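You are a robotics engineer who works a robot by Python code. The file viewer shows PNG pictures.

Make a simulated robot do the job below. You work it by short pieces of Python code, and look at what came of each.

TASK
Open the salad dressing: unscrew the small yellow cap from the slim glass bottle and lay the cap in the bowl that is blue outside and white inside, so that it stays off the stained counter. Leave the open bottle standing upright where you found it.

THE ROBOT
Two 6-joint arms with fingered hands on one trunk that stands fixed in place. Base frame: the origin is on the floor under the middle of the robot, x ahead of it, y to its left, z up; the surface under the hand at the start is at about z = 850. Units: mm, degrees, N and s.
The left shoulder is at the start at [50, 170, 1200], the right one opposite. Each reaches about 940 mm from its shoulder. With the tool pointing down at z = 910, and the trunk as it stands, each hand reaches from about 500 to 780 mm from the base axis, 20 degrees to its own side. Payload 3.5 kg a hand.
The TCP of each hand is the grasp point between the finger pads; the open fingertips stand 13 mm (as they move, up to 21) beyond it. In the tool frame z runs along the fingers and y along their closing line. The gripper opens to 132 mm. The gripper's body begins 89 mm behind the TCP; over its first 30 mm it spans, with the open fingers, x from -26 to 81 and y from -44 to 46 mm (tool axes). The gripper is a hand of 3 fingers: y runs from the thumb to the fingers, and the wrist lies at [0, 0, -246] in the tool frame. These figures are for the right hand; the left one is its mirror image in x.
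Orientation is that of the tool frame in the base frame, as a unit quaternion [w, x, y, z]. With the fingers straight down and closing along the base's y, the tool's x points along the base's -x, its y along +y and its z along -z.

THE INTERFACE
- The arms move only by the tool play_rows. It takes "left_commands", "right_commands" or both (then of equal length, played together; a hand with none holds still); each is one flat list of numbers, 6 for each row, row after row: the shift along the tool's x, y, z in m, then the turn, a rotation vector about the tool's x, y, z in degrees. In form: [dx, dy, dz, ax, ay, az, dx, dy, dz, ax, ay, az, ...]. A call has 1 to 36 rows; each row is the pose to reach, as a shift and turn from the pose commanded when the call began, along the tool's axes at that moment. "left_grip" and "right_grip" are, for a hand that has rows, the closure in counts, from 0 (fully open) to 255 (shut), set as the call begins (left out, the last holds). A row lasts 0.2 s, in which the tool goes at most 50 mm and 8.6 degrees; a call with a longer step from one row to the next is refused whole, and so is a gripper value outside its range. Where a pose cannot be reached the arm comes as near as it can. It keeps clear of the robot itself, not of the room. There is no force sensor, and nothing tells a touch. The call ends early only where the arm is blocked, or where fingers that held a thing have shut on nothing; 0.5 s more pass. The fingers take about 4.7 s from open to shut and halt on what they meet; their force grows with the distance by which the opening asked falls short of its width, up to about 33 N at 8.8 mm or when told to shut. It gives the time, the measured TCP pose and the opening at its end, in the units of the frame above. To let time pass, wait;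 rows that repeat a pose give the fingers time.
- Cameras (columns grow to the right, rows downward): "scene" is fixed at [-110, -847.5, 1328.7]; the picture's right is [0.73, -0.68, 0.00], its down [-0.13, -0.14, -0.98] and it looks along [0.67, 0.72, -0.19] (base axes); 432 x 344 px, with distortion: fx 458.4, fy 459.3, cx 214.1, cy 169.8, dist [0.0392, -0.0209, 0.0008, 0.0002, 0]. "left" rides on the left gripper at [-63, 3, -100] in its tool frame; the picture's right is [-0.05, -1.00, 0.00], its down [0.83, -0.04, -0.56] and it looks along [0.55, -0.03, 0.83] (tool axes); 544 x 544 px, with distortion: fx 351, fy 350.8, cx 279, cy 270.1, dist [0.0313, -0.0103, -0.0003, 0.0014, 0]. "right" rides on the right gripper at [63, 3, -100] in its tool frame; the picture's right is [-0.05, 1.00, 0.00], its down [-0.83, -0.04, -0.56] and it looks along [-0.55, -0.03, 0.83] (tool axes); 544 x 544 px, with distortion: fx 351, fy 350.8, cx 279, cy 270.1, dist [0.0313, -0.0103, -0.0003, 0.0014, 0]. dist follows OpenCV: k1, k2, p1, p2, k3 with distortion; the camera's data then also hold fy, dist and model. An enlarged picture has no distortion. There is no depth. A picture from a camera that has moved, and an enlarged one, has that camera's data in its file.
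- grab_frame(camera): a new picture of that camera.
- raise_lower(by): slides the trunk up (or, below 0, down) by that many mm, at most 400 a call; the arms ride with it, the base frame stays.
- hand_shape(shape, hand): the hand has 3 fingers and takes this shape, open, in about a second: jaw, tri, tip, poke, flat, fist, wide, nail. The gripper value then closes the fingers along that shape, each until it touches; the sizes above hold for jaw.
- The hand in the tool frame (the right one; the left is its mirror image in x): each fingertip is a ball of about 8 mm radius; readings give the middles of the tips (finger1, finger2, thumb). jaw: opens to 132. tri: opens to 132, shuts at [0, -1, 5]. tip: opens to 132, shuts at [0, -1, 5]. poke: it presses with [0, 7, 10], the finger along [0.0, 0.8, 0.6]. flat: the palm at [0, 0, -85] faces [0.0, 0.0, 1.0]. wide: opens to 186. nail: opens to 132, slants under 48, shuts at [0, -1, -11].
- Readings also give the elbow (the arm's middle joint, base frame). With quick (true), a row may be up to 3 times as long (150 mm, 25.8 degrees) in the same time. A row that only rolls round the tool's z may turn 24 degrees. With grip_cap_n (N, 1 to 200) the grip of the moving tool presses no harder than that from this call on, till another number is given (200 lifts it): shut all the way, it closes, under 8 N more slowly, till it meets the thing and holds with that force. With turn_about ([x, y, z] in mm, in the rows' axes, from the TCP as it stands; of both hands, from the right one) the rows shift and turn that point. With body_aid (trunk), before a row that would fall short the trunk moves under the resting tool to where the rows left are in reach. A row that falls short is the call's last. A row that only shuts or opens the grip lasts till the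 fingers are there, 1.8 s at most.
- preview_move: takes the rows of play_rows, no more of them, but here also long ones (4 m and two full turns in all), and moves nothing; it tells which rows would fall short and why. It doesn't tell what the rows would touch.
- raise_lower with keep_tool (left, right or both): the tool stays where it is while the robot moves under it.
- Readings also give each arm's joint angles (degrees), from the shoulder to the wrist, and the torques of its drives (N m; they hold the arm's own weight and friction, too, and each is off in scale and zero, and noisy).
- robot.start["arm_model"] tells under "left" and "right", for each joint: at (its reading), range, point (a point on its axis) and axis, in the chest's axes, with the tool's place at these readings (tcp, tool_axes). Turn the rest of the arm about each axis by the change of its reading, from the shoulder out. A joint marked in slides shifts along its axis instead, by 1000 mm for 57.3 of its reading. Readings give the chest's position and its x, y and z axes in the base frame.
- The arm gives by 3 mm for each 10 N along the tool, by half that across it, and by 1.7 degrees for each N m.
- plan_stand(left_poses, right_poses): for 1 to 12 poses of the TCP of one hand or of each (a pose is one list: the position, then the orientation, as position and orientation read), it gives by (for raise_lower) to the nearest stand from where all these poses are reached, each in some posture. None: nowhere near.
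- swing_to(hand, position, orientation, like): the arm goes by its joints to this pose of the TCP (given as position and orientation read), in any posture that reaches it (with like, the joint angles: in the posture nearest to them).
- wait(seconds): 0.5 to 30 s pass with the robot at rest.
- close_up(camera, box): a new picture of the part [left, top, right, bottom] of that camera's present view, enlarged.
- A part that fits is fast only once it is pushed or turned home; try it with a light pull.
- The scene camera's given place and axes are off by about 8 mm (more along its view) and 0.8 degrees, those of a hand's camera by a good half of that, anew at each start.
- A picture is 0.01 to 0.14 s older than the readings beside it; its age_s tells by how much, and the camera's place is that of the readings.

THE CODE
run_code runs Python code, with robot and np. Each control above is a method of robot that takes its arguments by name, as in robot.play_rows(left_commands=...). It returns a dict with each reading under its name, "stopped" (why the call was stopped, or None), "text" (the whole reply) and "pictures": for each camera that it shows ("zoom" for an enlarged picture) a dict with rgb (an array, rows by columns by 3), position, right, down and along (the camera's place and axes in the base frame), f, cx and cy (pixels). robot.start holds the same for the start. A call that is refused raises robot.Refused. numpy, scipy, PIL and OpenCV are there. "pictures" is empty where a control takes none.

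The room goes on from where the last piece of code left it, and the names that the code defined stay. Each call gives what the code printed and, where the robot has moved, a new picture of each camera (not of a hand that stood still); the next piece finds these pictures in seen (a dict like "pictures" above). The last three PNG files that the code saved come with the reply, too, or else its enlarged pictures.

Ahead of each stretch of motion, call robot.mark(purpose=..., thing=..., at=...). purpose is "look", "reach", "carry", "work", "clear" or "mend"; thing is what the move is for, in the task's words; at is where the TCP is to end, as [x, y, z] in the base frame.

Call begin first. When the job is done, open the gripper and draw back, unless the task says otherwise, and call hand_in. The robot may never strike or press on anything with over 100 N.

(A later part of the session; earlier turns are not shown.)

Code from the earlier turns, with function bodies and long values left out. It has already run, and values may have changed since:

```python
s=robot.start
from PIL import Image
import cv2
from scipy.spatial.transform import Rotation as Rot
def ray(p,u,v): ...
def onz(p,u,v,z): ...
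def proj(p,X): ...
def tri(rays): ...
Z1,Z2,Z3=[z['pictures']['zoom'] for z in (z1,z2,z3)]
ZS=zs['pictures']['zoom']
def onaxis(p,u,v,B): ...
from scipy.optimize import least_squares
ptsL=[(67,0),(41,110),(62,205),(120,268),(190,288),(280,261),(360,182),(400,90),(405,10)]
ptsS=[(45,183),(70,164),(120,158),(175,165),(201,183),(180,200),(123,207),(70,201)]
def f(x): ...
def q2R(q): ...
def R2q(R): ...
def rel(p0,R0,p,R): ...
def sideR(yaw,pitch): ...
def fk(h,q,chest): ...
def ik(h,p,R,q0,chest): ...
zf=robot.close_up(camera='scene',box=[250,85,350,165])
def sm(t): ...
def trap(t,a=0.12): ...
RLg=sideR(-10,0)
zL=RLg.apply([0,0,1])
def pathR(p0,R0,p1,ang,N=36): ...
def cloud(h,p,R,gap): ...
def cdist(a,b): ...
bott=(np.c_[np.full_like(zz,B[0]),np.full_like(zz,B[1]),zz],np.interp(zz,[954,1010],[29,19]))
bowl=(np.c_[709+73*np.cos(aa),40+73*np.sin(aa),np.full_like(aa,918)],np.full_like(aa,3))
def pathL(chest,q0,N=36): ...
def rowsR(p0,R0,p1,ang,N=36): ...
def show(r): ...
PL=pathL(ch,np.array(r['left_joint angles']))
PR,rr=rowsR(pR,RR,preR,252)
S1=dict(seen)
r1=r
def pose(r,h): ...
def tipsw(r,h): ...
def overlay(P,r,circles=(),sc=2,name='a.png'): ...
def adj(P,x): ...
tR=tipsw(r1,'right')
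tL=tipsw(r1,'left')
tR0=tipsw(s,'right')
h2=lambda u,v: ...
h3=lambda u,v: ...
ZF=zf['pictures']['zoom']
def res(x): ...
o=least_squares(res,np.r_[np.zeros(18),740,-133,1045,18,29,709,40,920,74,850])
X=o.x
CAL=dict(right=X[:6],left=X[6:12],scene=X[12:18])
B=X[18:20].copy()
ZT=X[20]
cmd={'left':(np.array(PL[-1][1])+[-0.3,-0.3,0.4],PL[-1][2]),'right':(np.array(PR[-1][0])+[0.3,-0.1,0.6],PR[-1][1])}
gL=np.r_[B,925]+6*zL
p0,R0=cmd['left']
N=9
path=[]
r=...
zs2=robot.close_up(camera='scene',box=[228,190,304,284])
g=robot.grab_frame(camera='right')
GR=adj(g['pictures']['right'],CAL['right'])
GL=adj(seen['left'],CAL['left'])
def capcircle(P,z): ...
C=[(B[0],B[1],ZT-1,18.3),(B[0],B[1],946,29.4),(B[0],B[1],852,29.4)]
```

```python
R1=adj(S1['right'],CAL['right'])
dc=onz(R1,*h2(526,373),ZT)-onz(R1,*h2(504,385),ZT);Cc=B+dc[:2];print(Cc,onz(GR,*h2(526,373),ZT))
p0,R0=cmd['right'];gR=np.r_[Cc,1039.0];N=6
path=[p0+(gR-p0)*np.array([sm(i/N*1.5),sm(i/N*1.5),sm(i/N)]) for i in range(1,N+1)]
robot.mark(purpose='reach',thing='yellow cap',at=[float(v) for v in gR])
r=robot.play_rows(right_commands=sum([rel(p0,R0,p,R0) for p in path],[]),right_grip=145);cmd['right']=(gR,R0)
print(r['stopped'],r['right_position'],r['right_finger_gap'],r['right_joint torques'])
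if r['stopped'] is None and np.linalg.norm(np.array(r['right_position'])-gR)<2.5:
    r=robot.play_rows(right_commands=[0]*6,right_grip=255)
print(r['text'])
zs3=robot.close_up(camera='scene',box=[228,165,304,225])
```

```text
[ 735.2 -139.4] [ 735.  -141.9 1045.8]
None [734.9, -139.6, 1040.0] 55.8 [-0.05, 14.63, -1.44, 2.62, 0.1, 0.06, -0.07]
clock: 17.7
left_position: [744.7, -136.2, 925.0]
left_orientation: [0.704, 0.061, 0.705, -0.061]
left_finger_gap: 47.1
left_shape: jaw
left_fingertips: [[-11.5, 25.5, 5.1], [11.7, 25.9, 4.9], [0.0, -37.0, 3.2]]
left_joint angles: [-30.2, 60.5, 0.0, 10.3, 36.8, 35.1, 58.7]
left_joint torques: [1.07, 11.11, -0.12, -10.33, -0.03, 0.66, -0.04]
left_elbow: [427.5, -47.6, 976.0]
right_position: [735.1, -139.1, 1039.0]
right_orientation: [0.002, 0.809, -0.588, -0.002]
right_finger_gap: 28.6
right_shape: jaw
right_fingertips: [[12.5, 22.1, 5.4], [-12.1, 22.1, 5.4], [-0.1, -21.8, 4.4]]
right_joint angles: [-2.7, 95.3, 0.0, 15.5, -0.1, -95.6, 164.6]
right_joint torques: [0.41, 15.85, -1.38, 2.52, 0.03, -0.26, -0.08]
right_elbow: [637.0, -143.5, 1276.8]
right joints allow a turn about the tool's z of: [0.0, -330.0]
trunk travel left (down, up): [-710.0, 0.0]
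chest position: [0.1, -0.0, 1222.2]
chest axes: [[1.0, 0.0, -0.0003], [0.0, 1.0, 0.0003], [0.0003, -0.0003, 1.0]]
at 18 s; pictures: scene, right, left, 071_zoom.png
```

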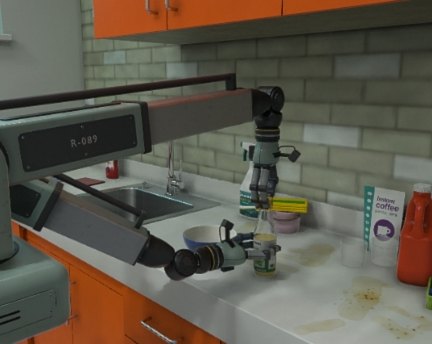

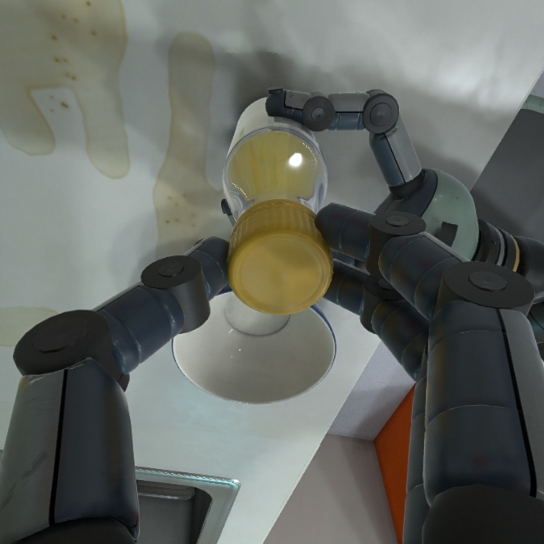

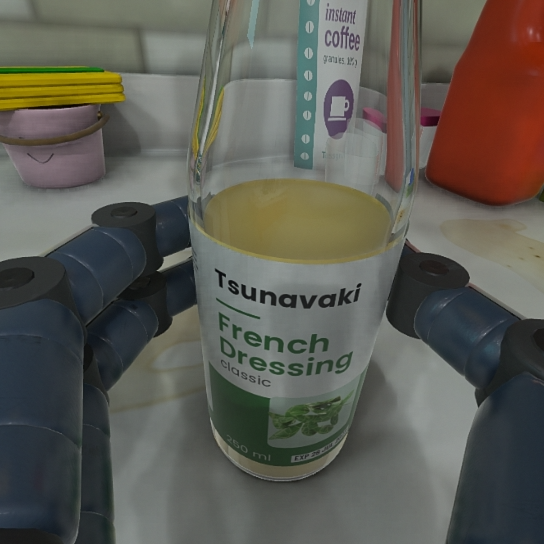

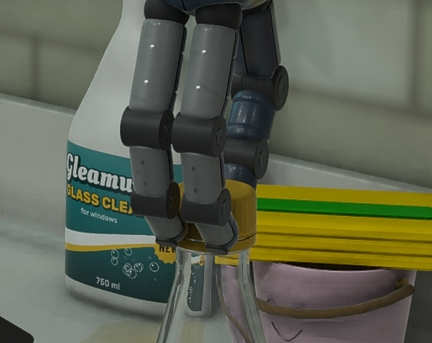

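```python
S2=dict(seen);r2=r
cT=np.array([0,2.0,0]);Rg=cmd['right'][1];c0=gR+Rg.apply(cT);c1=np.r_[Cc+[-0.3,0],1039.0]
def capPose(a,dz):
    R=Rg*Rot.from_euler('z',-a,degrees=True);c=c0+(c1-c0)*min(1,a/40)+[0,0,dz]
    return c-R.apply(cT),R
def turn(a0,angs,dzs):
    p0,R0=cmd['right'];rows=[]
    for a,dz in zip(angs,dzs):
        p,R=capPose(a,dz);rows+=list(R0.inv().apply(p-p0)/1000)+[0,0,-(a-a0)]
    r=robot.play_rows(right_commands=[float(v) for v in rows]);cmd['right']=(p,R);return r
angs=np.cumsum([3,6]+[8.4]*10)
robot.mark(purpose='work',thing='yellow cap',at=[float(v) for v in c1+[0,0,3]])
r=turn(0,angs,angs*3/360);A=angs[-1];print(A,cmd['right'][0]);print(r['text'])
zs4=robot.close_up(camera='scene',box=[228,165,304,225])
```

```text
93.00000000000001 [ 734.1 -137.5 1039.8]
clock: 20.7
left_position: [746.9, -136.0, 922.8]
left_orientation: [0.702, 0.059, 0.707, -0.059]
left_finger_gap: 7.7
left_shape: jaw
left_fingertips: [[-11.8, -3.9, -1.0], [12.0, -5.0, 0.7], [0.2, -11.0, -0.4]]
left_joint angles: [-30.3, 60.5, 0.0, 10.5, 37.9, 35.1, 57.8]
left_joint torques: [0.18, 13.22, -0.09, -17.55, -0.45, 1.55, -0.11]
left_elbow: [428.6, -52.7, 975.7]
right_position: [733.2, -136.5, 1039.7]
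right_orientation: [-0.007, 0.984, 0.18, -0.007]
right_finger_gap: 29.3
right_shape: jaw
right_fingertips: [[11.9, 22.4, 6.3], [-12.3, 22.3, 5.0], [0.2, -20.5, 3.7]]
right_joint angles: [-2.7, 95.4, 0.0, 15.4, 0.6, -96.1, 72.0]
right_joint torques: [1.6, 16.72, -1.3, 7.86, -0.65, 1.49, -0.21]
right_elbow: [636.8, -141.3, 1277.6]
right joints allow a turn about the tool's z of: [100.0, -240.0]
trunk travel left (down, up): [-710.0, 0.0]
chest position: [0.4, -0.0, 1222.2]
chest axes: [[1.0, 0.0, -0.0006], [0.0, 1.0, 0.0003], [0.0006, -0.0003, 1.0]]
at 21 s; pictures: scene, right, left, 074_zoom.png
```

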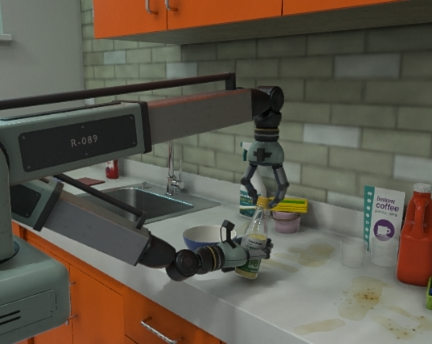

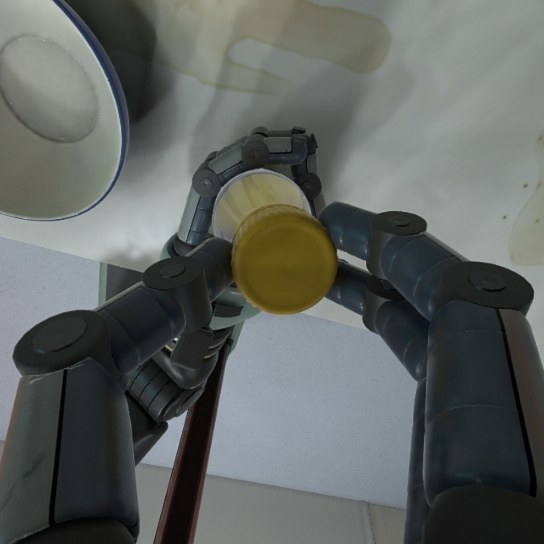

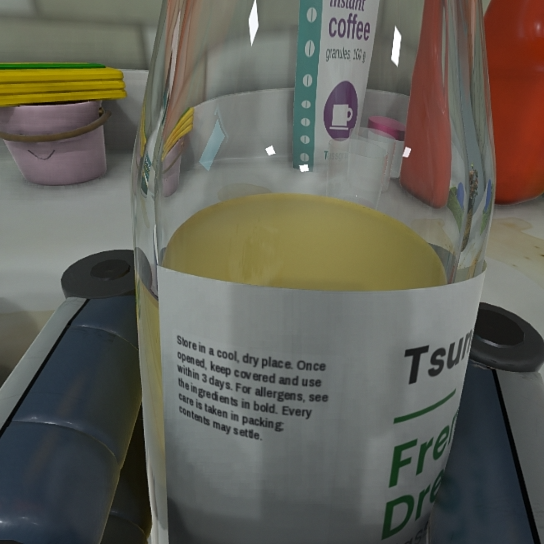

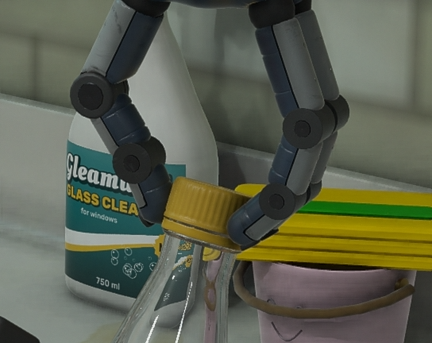

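```python
S3=dict(seen);r3=r
za=robot.close_up(camera='scene',box=[210,185,300,290])['pictures']['zoom']
zb=robot.close_up(camera='right',box=[150,110,370,330])['pictures']['zoom']
overlay(adj(za,CAL['scene']),r,[(B[0],B[1],852,29.4)],3,'a.png');overlay(adj(zb,CAL['right']),r,[(B[0],B[1],852,29.4)],2,'b.png');overlay(adj(S3['left'],CAL['left']),r,[],2,'c.png')
```

```text
at 21 s; pictures: a.png, b.png, c.png
```

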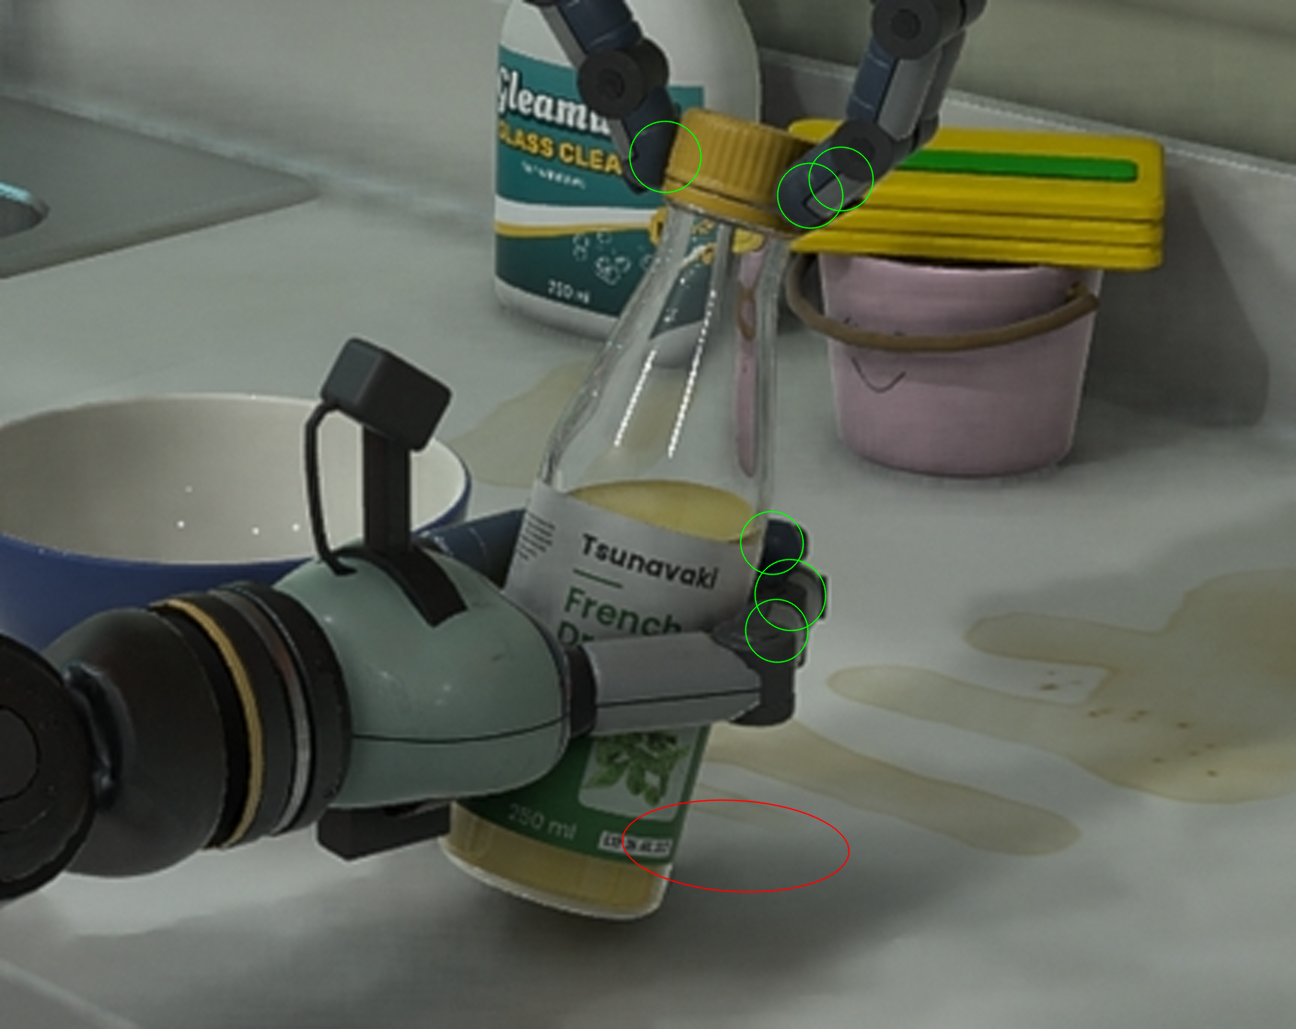

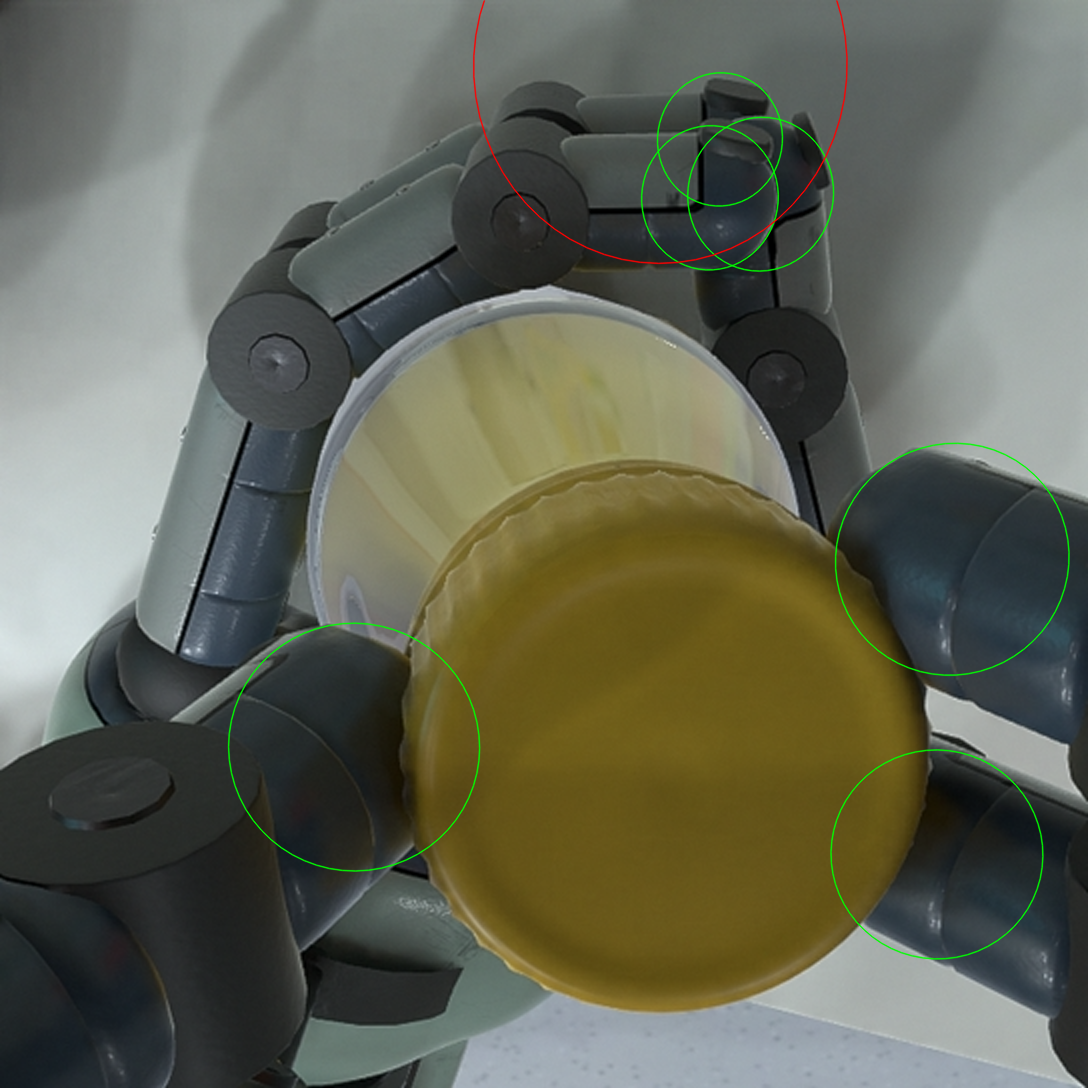

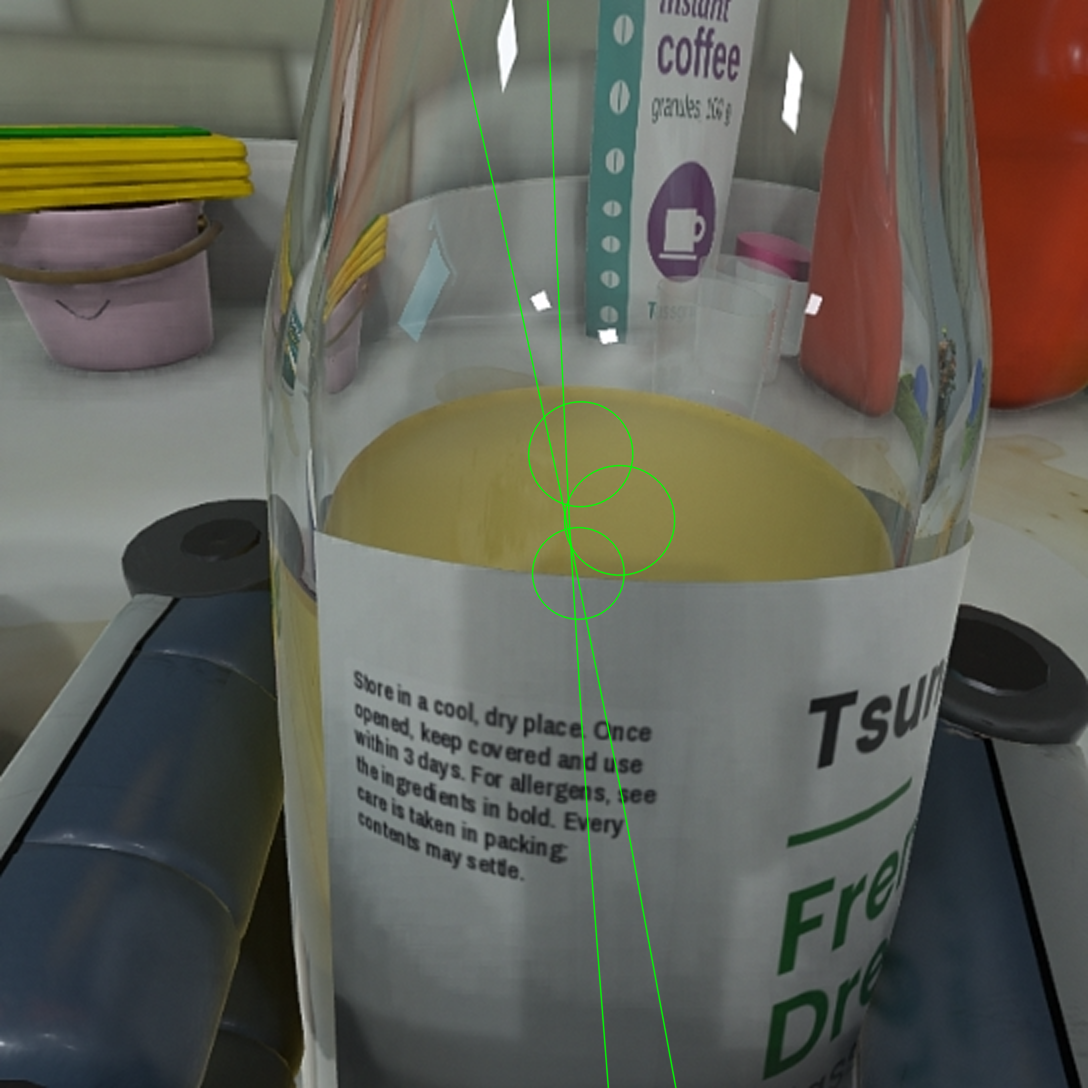

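```python
def fitaxis(obs,x0,extra=None):
    def f(x):
        a=np.array([x[0],x[1],925]);d=np.array([x[2],x[3],1]);d=d/np.linalg.norm(d);e=[]
        for P,uv,rad,sg in obs:
            o,dd=ray(P,*uv);n=np.cross(dd,d);n/=np.linalg.norm(n);e.append((abs((o-a)@n)-rad)/sg)
        if extra: e+=extra(a,d)
        return e
    o=least_squares(f,x0);return o.x,o.fun
L3=adj(S3['left'],CAL['left']);Sa=adj(za,CAL['scene']);Rb=adj(zb,CAL['right'])
pr,Rr=pose(r3,'right');cc=pr+Rr.apply([0,2.5,5])
obs=[(L3,h2(272,600),29.4,.5),(L3,h2(293,900),29.4,.5),(L3,h2(972,540),29.4,.5),(L3,h2(895,920),29.4,.5),
     (Sa,h3(533,490),29.4,.7),(Sa,h3(443,825),29.4,.7),(Sa,h3(765,545),29.4,.7),(Sa,h3(675,870),29.4,.7)]
x,e=fitaxis(obs,[700,-130,.3,0],lambda a,d:list((a+d*(cc[2]-925)/d[2]-cc)[:2]/1.0))
print(x[:2],np.degrees(np.arctan(x[2:])),e,cc)
pl,Rl=pose(r3,'left');print('in left tool',Rl.inv().apply(np.r_[x[:2],925]-pl))
def azim(P,uv,x):
    a=np.array([x[0],x[1],925]);d=np.array([x[2],x[3],1]);d/=np.linalg.norm(d);o,dd=ray(P,*uv)
    w=o-a;w-=d*(w@d);v=dd-d*(dd@d);A_,B_,C_=v@v,2*w@v,w@w-29.4**2;t=(-B_-np.sqrt(B_*B_-4*A_*C_))/(2*A_);n=w+t*v
    Ru=Rot.align_vectors([[0,0,1]],[d])[0];n=Ru.apply(n);return round(np.degrees(np.arctan2(n[1],n[0]))%360,1),round((o+t*dd-a)@d,1)
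print('T of label',azim(adj(S1['left'],CAL['left']),h2(489,540),[B[0],B[1],0,0]),azim(L3,h2(830,735),x))
```

```text
[ 697.1 -131.8] [18.4 -3.3] [ 0.  -0.3  0.  -0.1  1.2 -0.2 -0.2  0.3 -0.5  0.7] [ 734.  -138.8 1034.7]
in left tool [ -1.8  -4.2 -49.9]
Traceback (most recent call last):
  File "code18", line 21, in <module>
    print('T of label',azim(adj(S1['left'],CAL['left']),h2(489,540),[B[0],B[1],0,0]),azim(L3,h2(830,735),x))
                       ~~~~^^^^^^^^^^^^^^^^^^^^^^^^^^^^^^^^^^^^^^^^^^^^^^^^^^^^^^^^^
  File "code18", line 18, in azim
    a=np.array([x[0],x[1],925]);d=np.array([x[2],x[3],1]);d/=np.linalg.norm(d);o,dd=ray(P,*uv)
                                                          ^^^^^^^^^^^^^^^^^^^^
numpy._core._exceptions._UFuncOutputCastingError: Cannot cast ufunc 'divide' output from dtype('float64') to dtype('int64') with casting rule 'same_kind'
at 21 s; pictures: none, as the robot has not moved
```

```python
print('T of label',azim(adj(S1['left'],CAL['left']),h2(489,540),[B[0],B[1],0.,0.]),azim(L3,h2(830,735),x))
p0,R0=cmd['left'];q0,Q0=cmd['right'];dL=np.array([40.,-7,0]);N=9;ll=[];rr=[]
for i in range(1,N+1):
    t=sm(i/N);up=2.0*np.sin(np.pi*min(1,i/N))**0.7 if i<N else 0.0
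    ll+=rel(p0,R0,p0+dL*t+[0,0,up*0.5-2*t],R0);rr+=rel(q0,Q0,q0+[0,0,up],Q0)
robot.mark(purpose='mend',thing='salad dressing bottle',at=[float(v) for v in p0+dL])
r=robot.play_rows(left_commands=ll,right_commands=rr);cmd['left']=(p0+dL+[0,0,-2],R0);print(r['text'])
za=robot.close_up(camera='scene',box=[210,185,300,290])['pictures']['zoom']
overlay(adj(za,CAL['scene']),r,[(B[0],B[1],852,29.4),(B[0],B[1],1045,18.3)],3,'a.png')
```

```text
T of label (np.float64(136.6), np.float64(11.9)) (np.float64(193.6), np.float64(18.7))
clock: 22.9
left_position: [784.2, -143.2, 920.5]
left_orientation: [0.71, 0.063, 0.698, -0.06]
left_finger_gap: 6.9
left_shape: jaw
left_fingertips: [[-12.0, -5.2, 0.0], [12.0, -5.0, 0.7], [0.6, -10.3, -0.1]]
left_joint angles: [-28.8, 61.3, 0.0, 12.4, 34.4, 34.8, 59.9]
left_joint torques: [1.86, 20.9, 0.03, -12.32, -0.4, 2.25, 0.21]
left_elbow: [463.0, -56.1, 963.4]
right_position: [735.5, -138.3, 1043.1]
right_orientation: [0.002, 0.983, 0.183, 0.0]
right_finger_gap: 30.2
right_shape: jaw
right_fingertips: [[11.8, 21.4, 3.7], [-12.3, 22.4, 5.1], [0.5, -22.0, 2.8]]
right_joint angles: [-2.8, 95.6, 0.0, 15.4, -0.2, -95.5, 71.7]
right_joint torques: [0.17, 10.49, -1.41, -2.34, 0.12, -1.13, -0.08]
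right_elbow: [636.3, -140.4, 1279.6]
left joints allow a turn about the tool's z of: [230.0, -110.0]
right joints allow a turn about the tool's z of: [100.0, -240.0]
trunk travel left (down, up): [-710.0, 0.0]
chest position: [0.5, -0.0, 1222.2]
chest axes: [[1.0, 0.0, -0.0007], [0.0, 1.0, 0.0003], [0.0007, -0.0003, 1.0]]
at 23 s; pictures: scene, left, a.png
```

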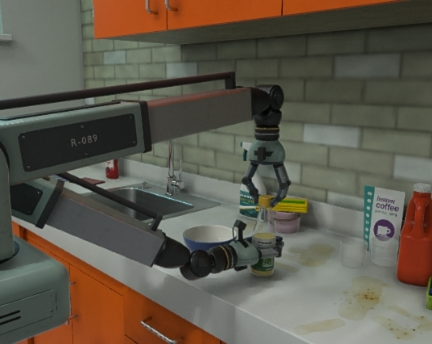

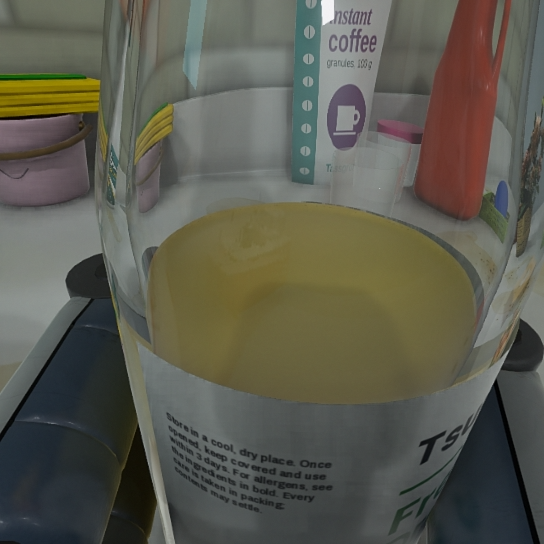

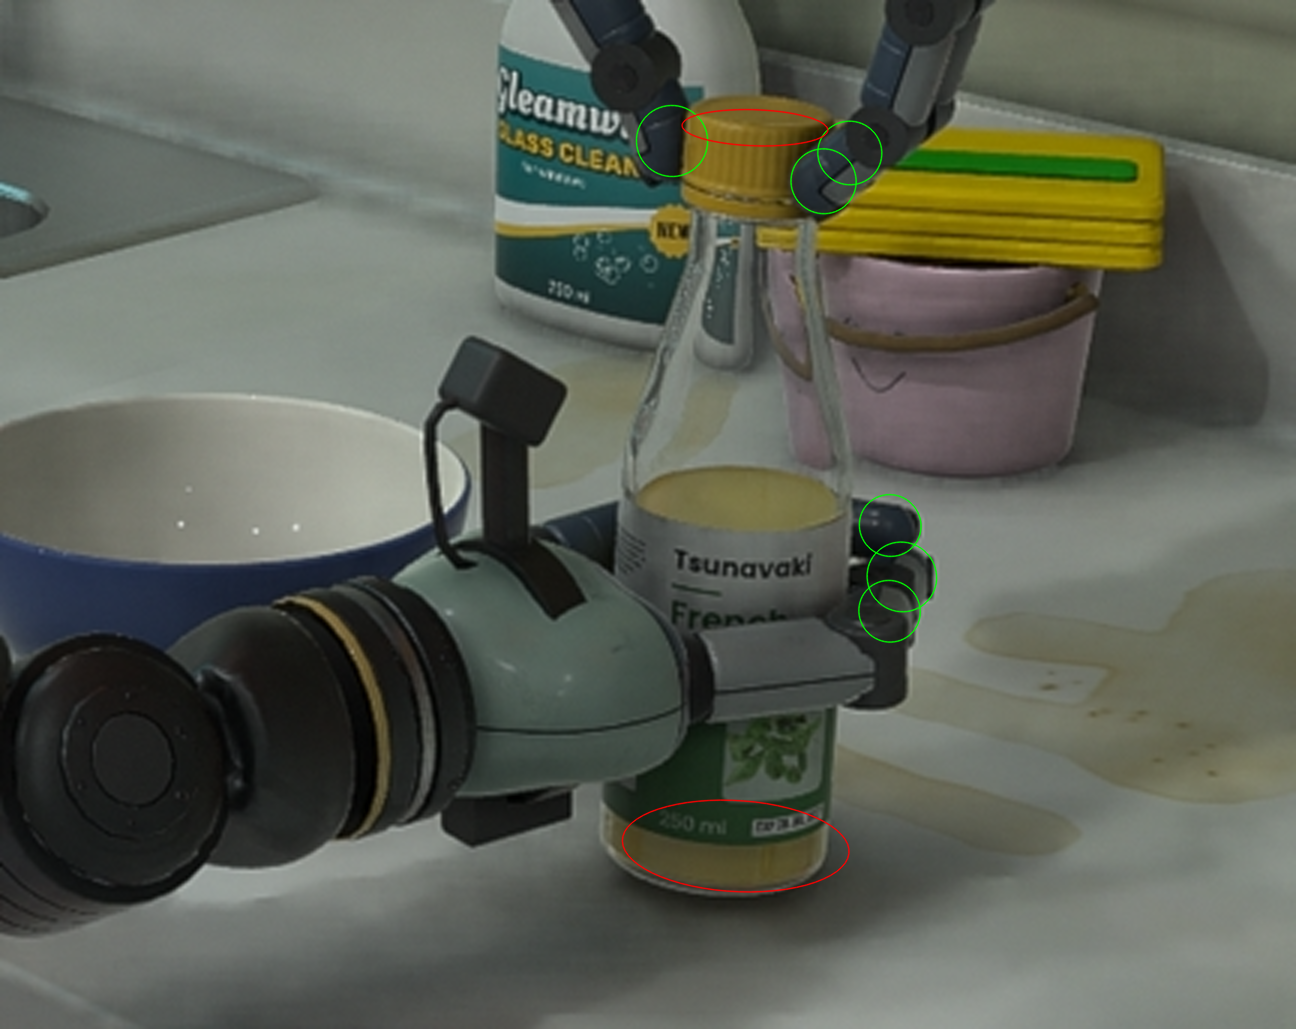

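```python
S4=dict(seen);r4=r
L4=adj(S4['left'],CAL['left']);Sa=adj(za,CAL['scene'])
pr,Rr=pose(r4,'right');cc=pr+Rr.apply([0,2.2,5])
obs=[(L4,(117,322),29.4,.5),(L4,(160,520),29.4,.5),(L4,(519,325),29.4,.5),(L4,(436,515),29.4,.5),
     (Sa,h3(618,500),29.4,.7),(Sa,h3(601,820),29.4,.7),(Sa,h3(852,505),29.4,.7),(Sa,h3(831,830),29.4,.7)]
x,e=fitaxis(obs,[730,-135,0,0],lambda a,d:list((a+d*(cc[2]-925)/d[2]-cc)[:2]/1.0))
print(x[:2],np.degrees(np.arctan(x[2:])),e,cc)
pl,Rl=pose(r4,'left');bT=Rl.inv().apply(np.r_[x[:2],925]-pl);print('in left tool',bT)
print('T',azim(L4,(433,447),x))
g=robot.grab_frame(camera='right')['pictures']['right']
overlay(adj(g,CAL['right']),r,[(cc[0],cc[1],1048.5,18.3),(x[0],x[1],950,29.4)],2,'a.png');overlay(L4,r,[(x[0]+x[2]*25,x[1]+x[3]*25,950,29.4)],2,'b.png')
```

```text
[ 730.9 -138.6] [ 2.8 -0.6] [-0.9  0.  -0.9  0.4  1.2 -0.  -0.6  0.3  0.1  0.5] [ 736.3 -140.4 1038.1]
in left tool [ -5.4  -4.7 -53.2]
T (np.float64(193.6), np.float64(18.6))
at 23 s; pictures: a.png, b.png
```

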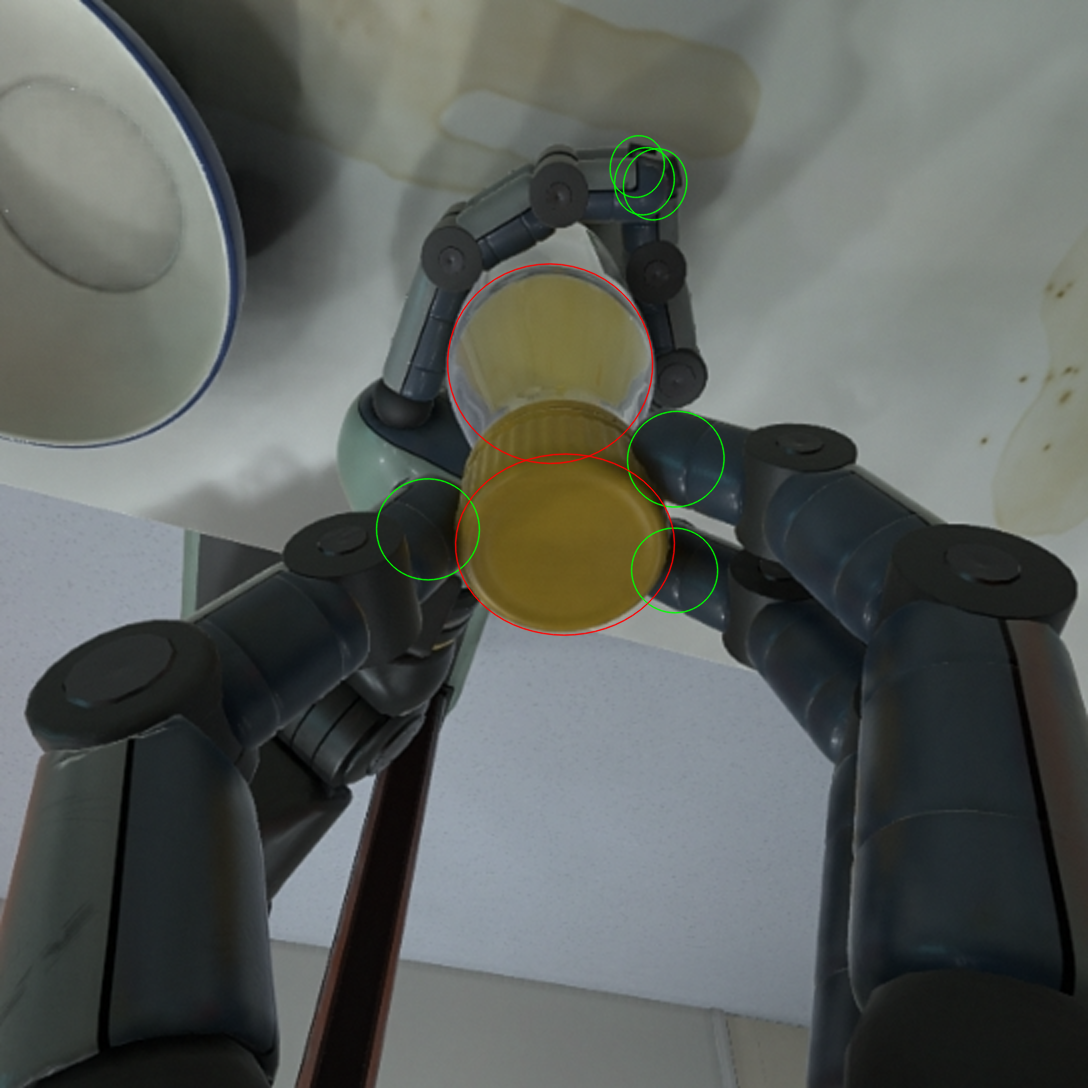

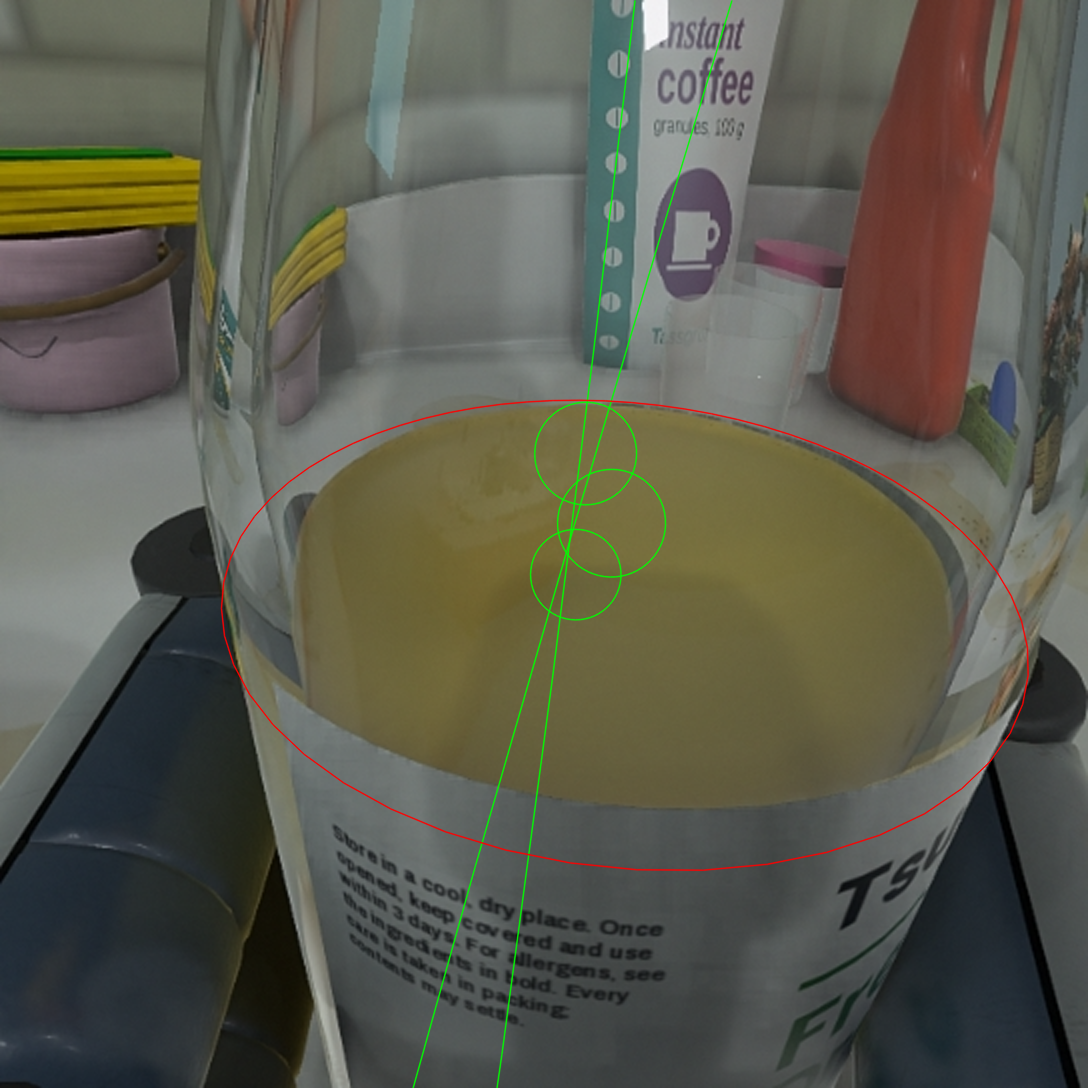

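```python
p0,R0=cmd['left'];gL2=np.array([788.3,-144,921.5])
robot.mark(purpose='mend',thing='salad dressing bottle',at=[float(v) for v in gL2])
r=robot.play_rows(left_commands=sum([rel(p0,R0,p0+(gL2-p0)*t,R0) for t in (.35,.65,.85,.95,1)],[]),left_grip=175);cmd['left']=(gL2,R0)
show(r)
if r['stopped'] is None and r['left_finger_gap']>25:
    angs=A-np.cumsum([5]+[8.3]*8+[4]);r=turn(A,angs,np.full(len(angs),0.3));A=angs[-1]
show(r);print(A)
za=robot.close_up(camera='scene',box=[210,185,300,290])['pictures']['zoom']
overlay(adj(za,CAL['scene']),r,[(c1[0],c1[1],852,29.4),(c1[0],c1[1],1045,18.3)],3,'a.png')
```

```text
stopped None
clock 24.4
left_position [789.0, -143.3, 921.4]
left_orientation [0.703, 0.061, 0.705, -0.062]
left_finger_gap 42.4
left_fingertips [[-13.0, 28.7, 5.2], [11.6, 28.8, 5.0], [0.1, -30.4, 3.7]]
left_joint angles [-28.6, 62.1, 0.0, 12.5, 35.9, 33.0, 58.9]
left_joint torques [-0.03, 13.89, 0.07, -11.21, -0.2, 0.83, -0.09]
right_position [733.0, -138.1, 1039.2]
right_orientation [0.001, 0.983, 0.182, 0.0]
right_finger_gap 30.1
right_fingertips [[12.2, 20.3, 5.0], [-12.3, 22.4, 5.1], [0.5, -22.0, 2.8]]
right_joint angles [-2.8, 95.3, 0.0, 15.3, -0.1, -95.3, 71.7]
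right_joint torques [0.06, 15.52, -1.39, 2.17, 0.31, -0.37, -0.07]
chest position [0.3, -0.0, 1222.2]
stopped None
clock 26.9
left_position [788.9, -143.4, 921.4]
left_orientation [0.703, 0.061, 0.706, -0.062]
left_finger_gap 42.3
left_fingertips [[-13.0, 28.7, 5.2], [11.6, 28.8, 5.0], [0.1, -30.4, 3.7]]
left_joint angles [-28.6, 62.1, 0.0, 12.5, 35.9, 33.0, 58.9]
left_joint torques [-0.19, 13.59, 0.07, -10.75, -0.21, 0.89, -0.08]
right_position [735.6, -138.4, 1039.3]
right_orientation [0.0, 0.889, -0.457, 0.001]
right_finger_gap 30.1
right_fingertips [[12.2, 20.3, 5.0], [-12.3, 22.4, 5.1], [0.4, -22.5, 2.9]]
right_joint angles [-2.7, 95.3, 0.0, 15.4, 0.0, -95.2, 147.1]
right_joint torques [0.01, 15.49, -1.45, 3.09, 0.4, -0.02, -0.04]
chest position [0.2, -0.0, 1222.3]
17.600000000000023
at 27 s; pictures: scene, right, left, a.png
```

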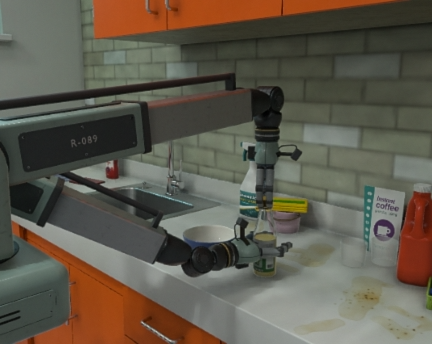

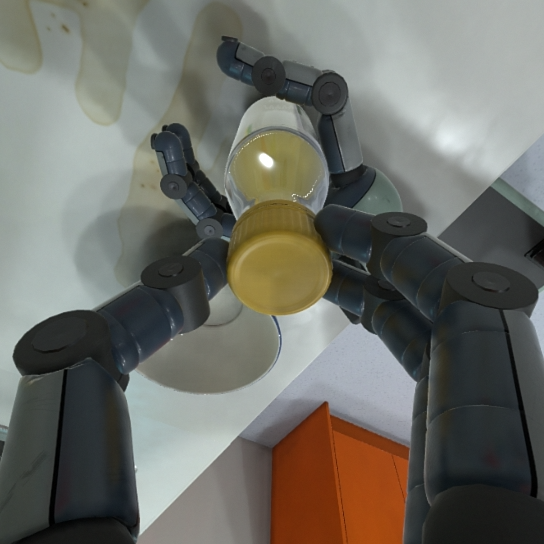

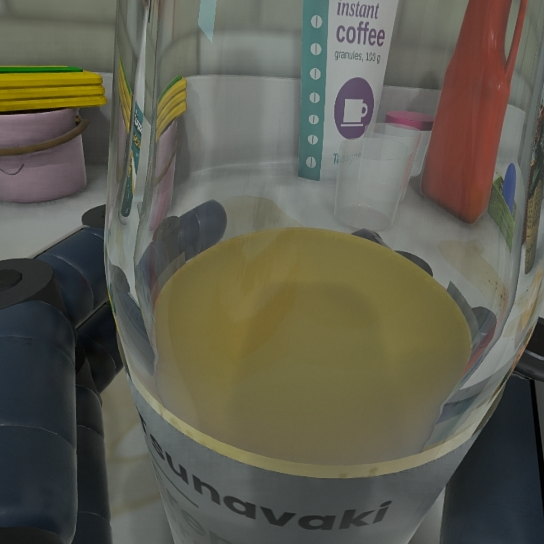

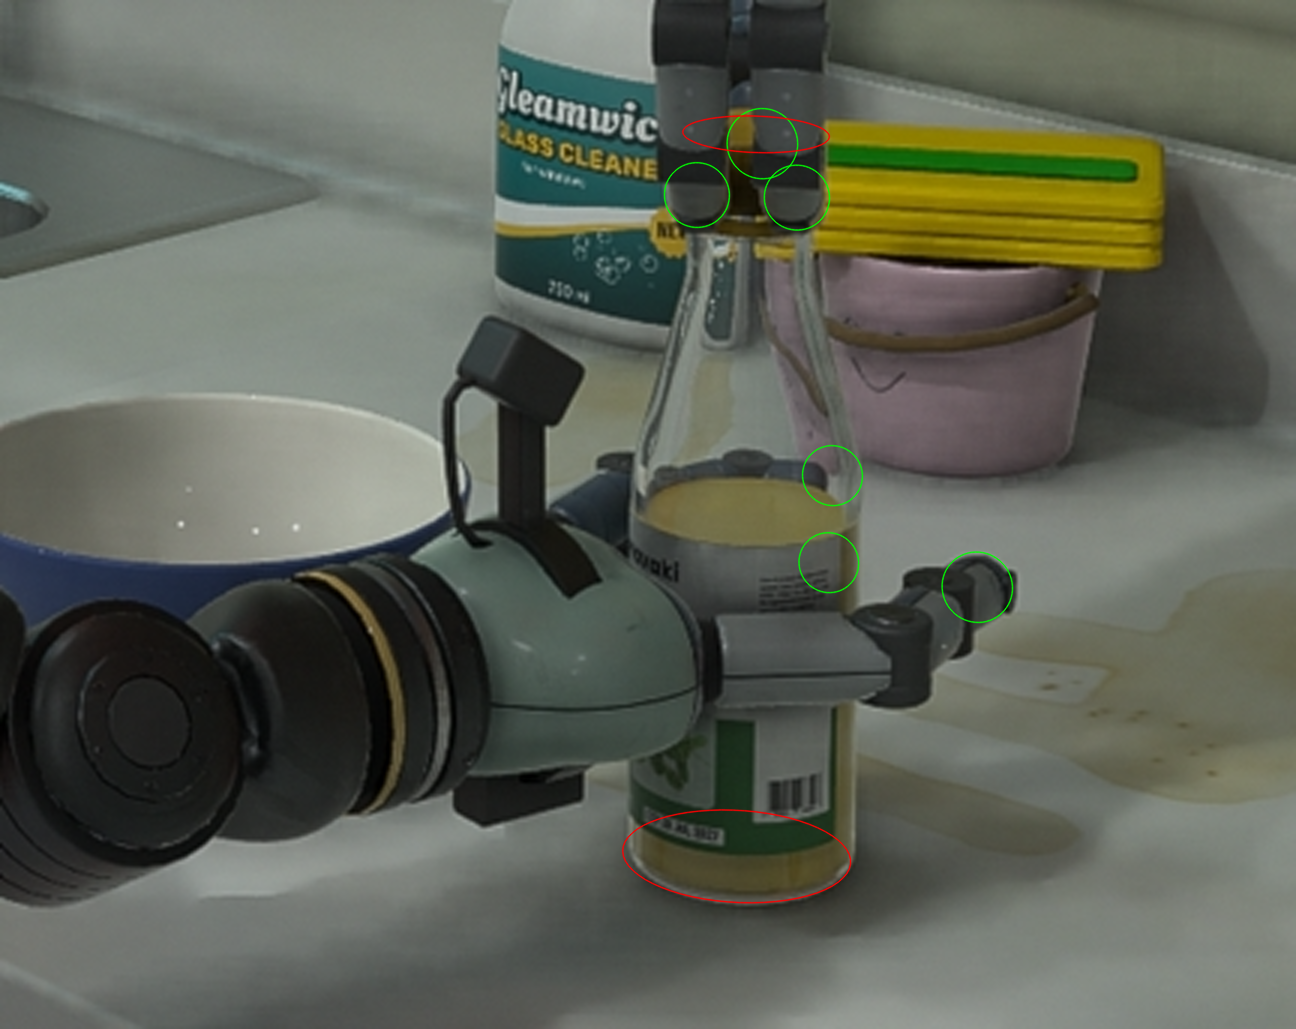

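```python
r=robot.play_rows(left_commands=[0]*6,left_grip=255);show(r)
La=robot.grab_frame(camera='left')['pictures']['left']
Ra=robot.close_up(camera='right',box=[210,180,350,320])['pictures']['zoom']
robot.mark(purpose='work',thing='yellow cap',at=[float(v) for v in c1+[0,0,3]])
A0=A;angs=A+np.cumsum([3,6]+[8.3]*6);r=turn(A,angs,0.3+(angs-A0)*3/360);A=angs[-1];print(A);show(r)
Lb=robot.grab_frame(camera='left')['pictures']['left']
Rb=robot.close_up(camera='right',box=[210,180,350,320])['pictures']['zoom']
Image.fromarray(np.vstack([np.hstack([La['rgb'],Lb['rgb']]),np.hstack([Ra['rgb'],Rb['rgb']])])).save('a.png')
za=robot.close_up(camera='scene',box=[210,185,300,290])['pictures']['zoom']
overlay(adj(za,CAL['scene']),r,[(c1[0],c1[1],852,29.4),(c1[0],c1[1],1045,18.3)],3,'b.png')
```

```text
stopped None
clock 29.3
left_position [789.2, -143.4, 921.2]
left_orientation [0.702, 0.063, 0.707, -0.062]
left_finger_gap 5.7
left_fingertips [[-12.0, -2.5, 1.2], [11.6, -2.1, 1.6], [0.3, -6.9, -0.9]]
left_joint angles [-28.7, 62.1, 0.0, 12.5, 36.0, 33.0, 58.7]
left_joint torques [0.24, 13.66, 0.0, -11.77, -0.18, 0.99, 0.0]
right_position [736.1, -138.6, 1039.5]
right_orientation [0.001, 0.89, -0.457, 0.001]
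right_finger_gap 30.1
right_fingertips [[12.2, 20.3, 5.0], [-12.3, 22.4, 5.1], [0.4, -22.5, 2.9]]
right_joint angles [-2.7, 95.3, 0.0, 15.4, -0.1, -95.2, 147.1]
right_joint torques [0.44, 16.6, -1.46, 3.38, 0.1, -0.02, -0.08]
chest position [0.4, -0.0, 1222.2]
76.40000000000002
stopped None
clock 31.5
left_position [789.2, -143.0, 921.2]
left_orientation [0.703, 0.062, 0.706, -0.062]
left_finger_gap 5.1
left_fingertips [[-12.0, -2.5, 1.2], [11.6, -2.1, 1.6], [0.3, -6.9, -0.9]]
left_joint angles [-28.6, 62.0, 0.0, 12.5, 35.8, 33.0, 59.0]
left_joint torques [-1.08, 14.14, 0.07, -11.55, -0.47, 0.86, -0.06]
right_position [734.4, -137.3, 1038.9]
right_orientation [0.003, 0.999, 0.038, 0.002]
right_finger_gap 30.0
right_fingertips [[12.2, 20.3, 5.0], [-12.3, 22.4, 5.1], [0.4, -22.5, 2.9]]
right_joint angles [-2.9, 95.4, 0.0, 15.3, -0.4, -95.2, 88.4]
right_joint torques [-0.34, 14.52, -1.33, 2.11, 0.41, -0.17, -0.16]
chest position [0.3, 0.1, 1222.2]
at 32 s; pictures: scene, right, left, a.png, b.png
```

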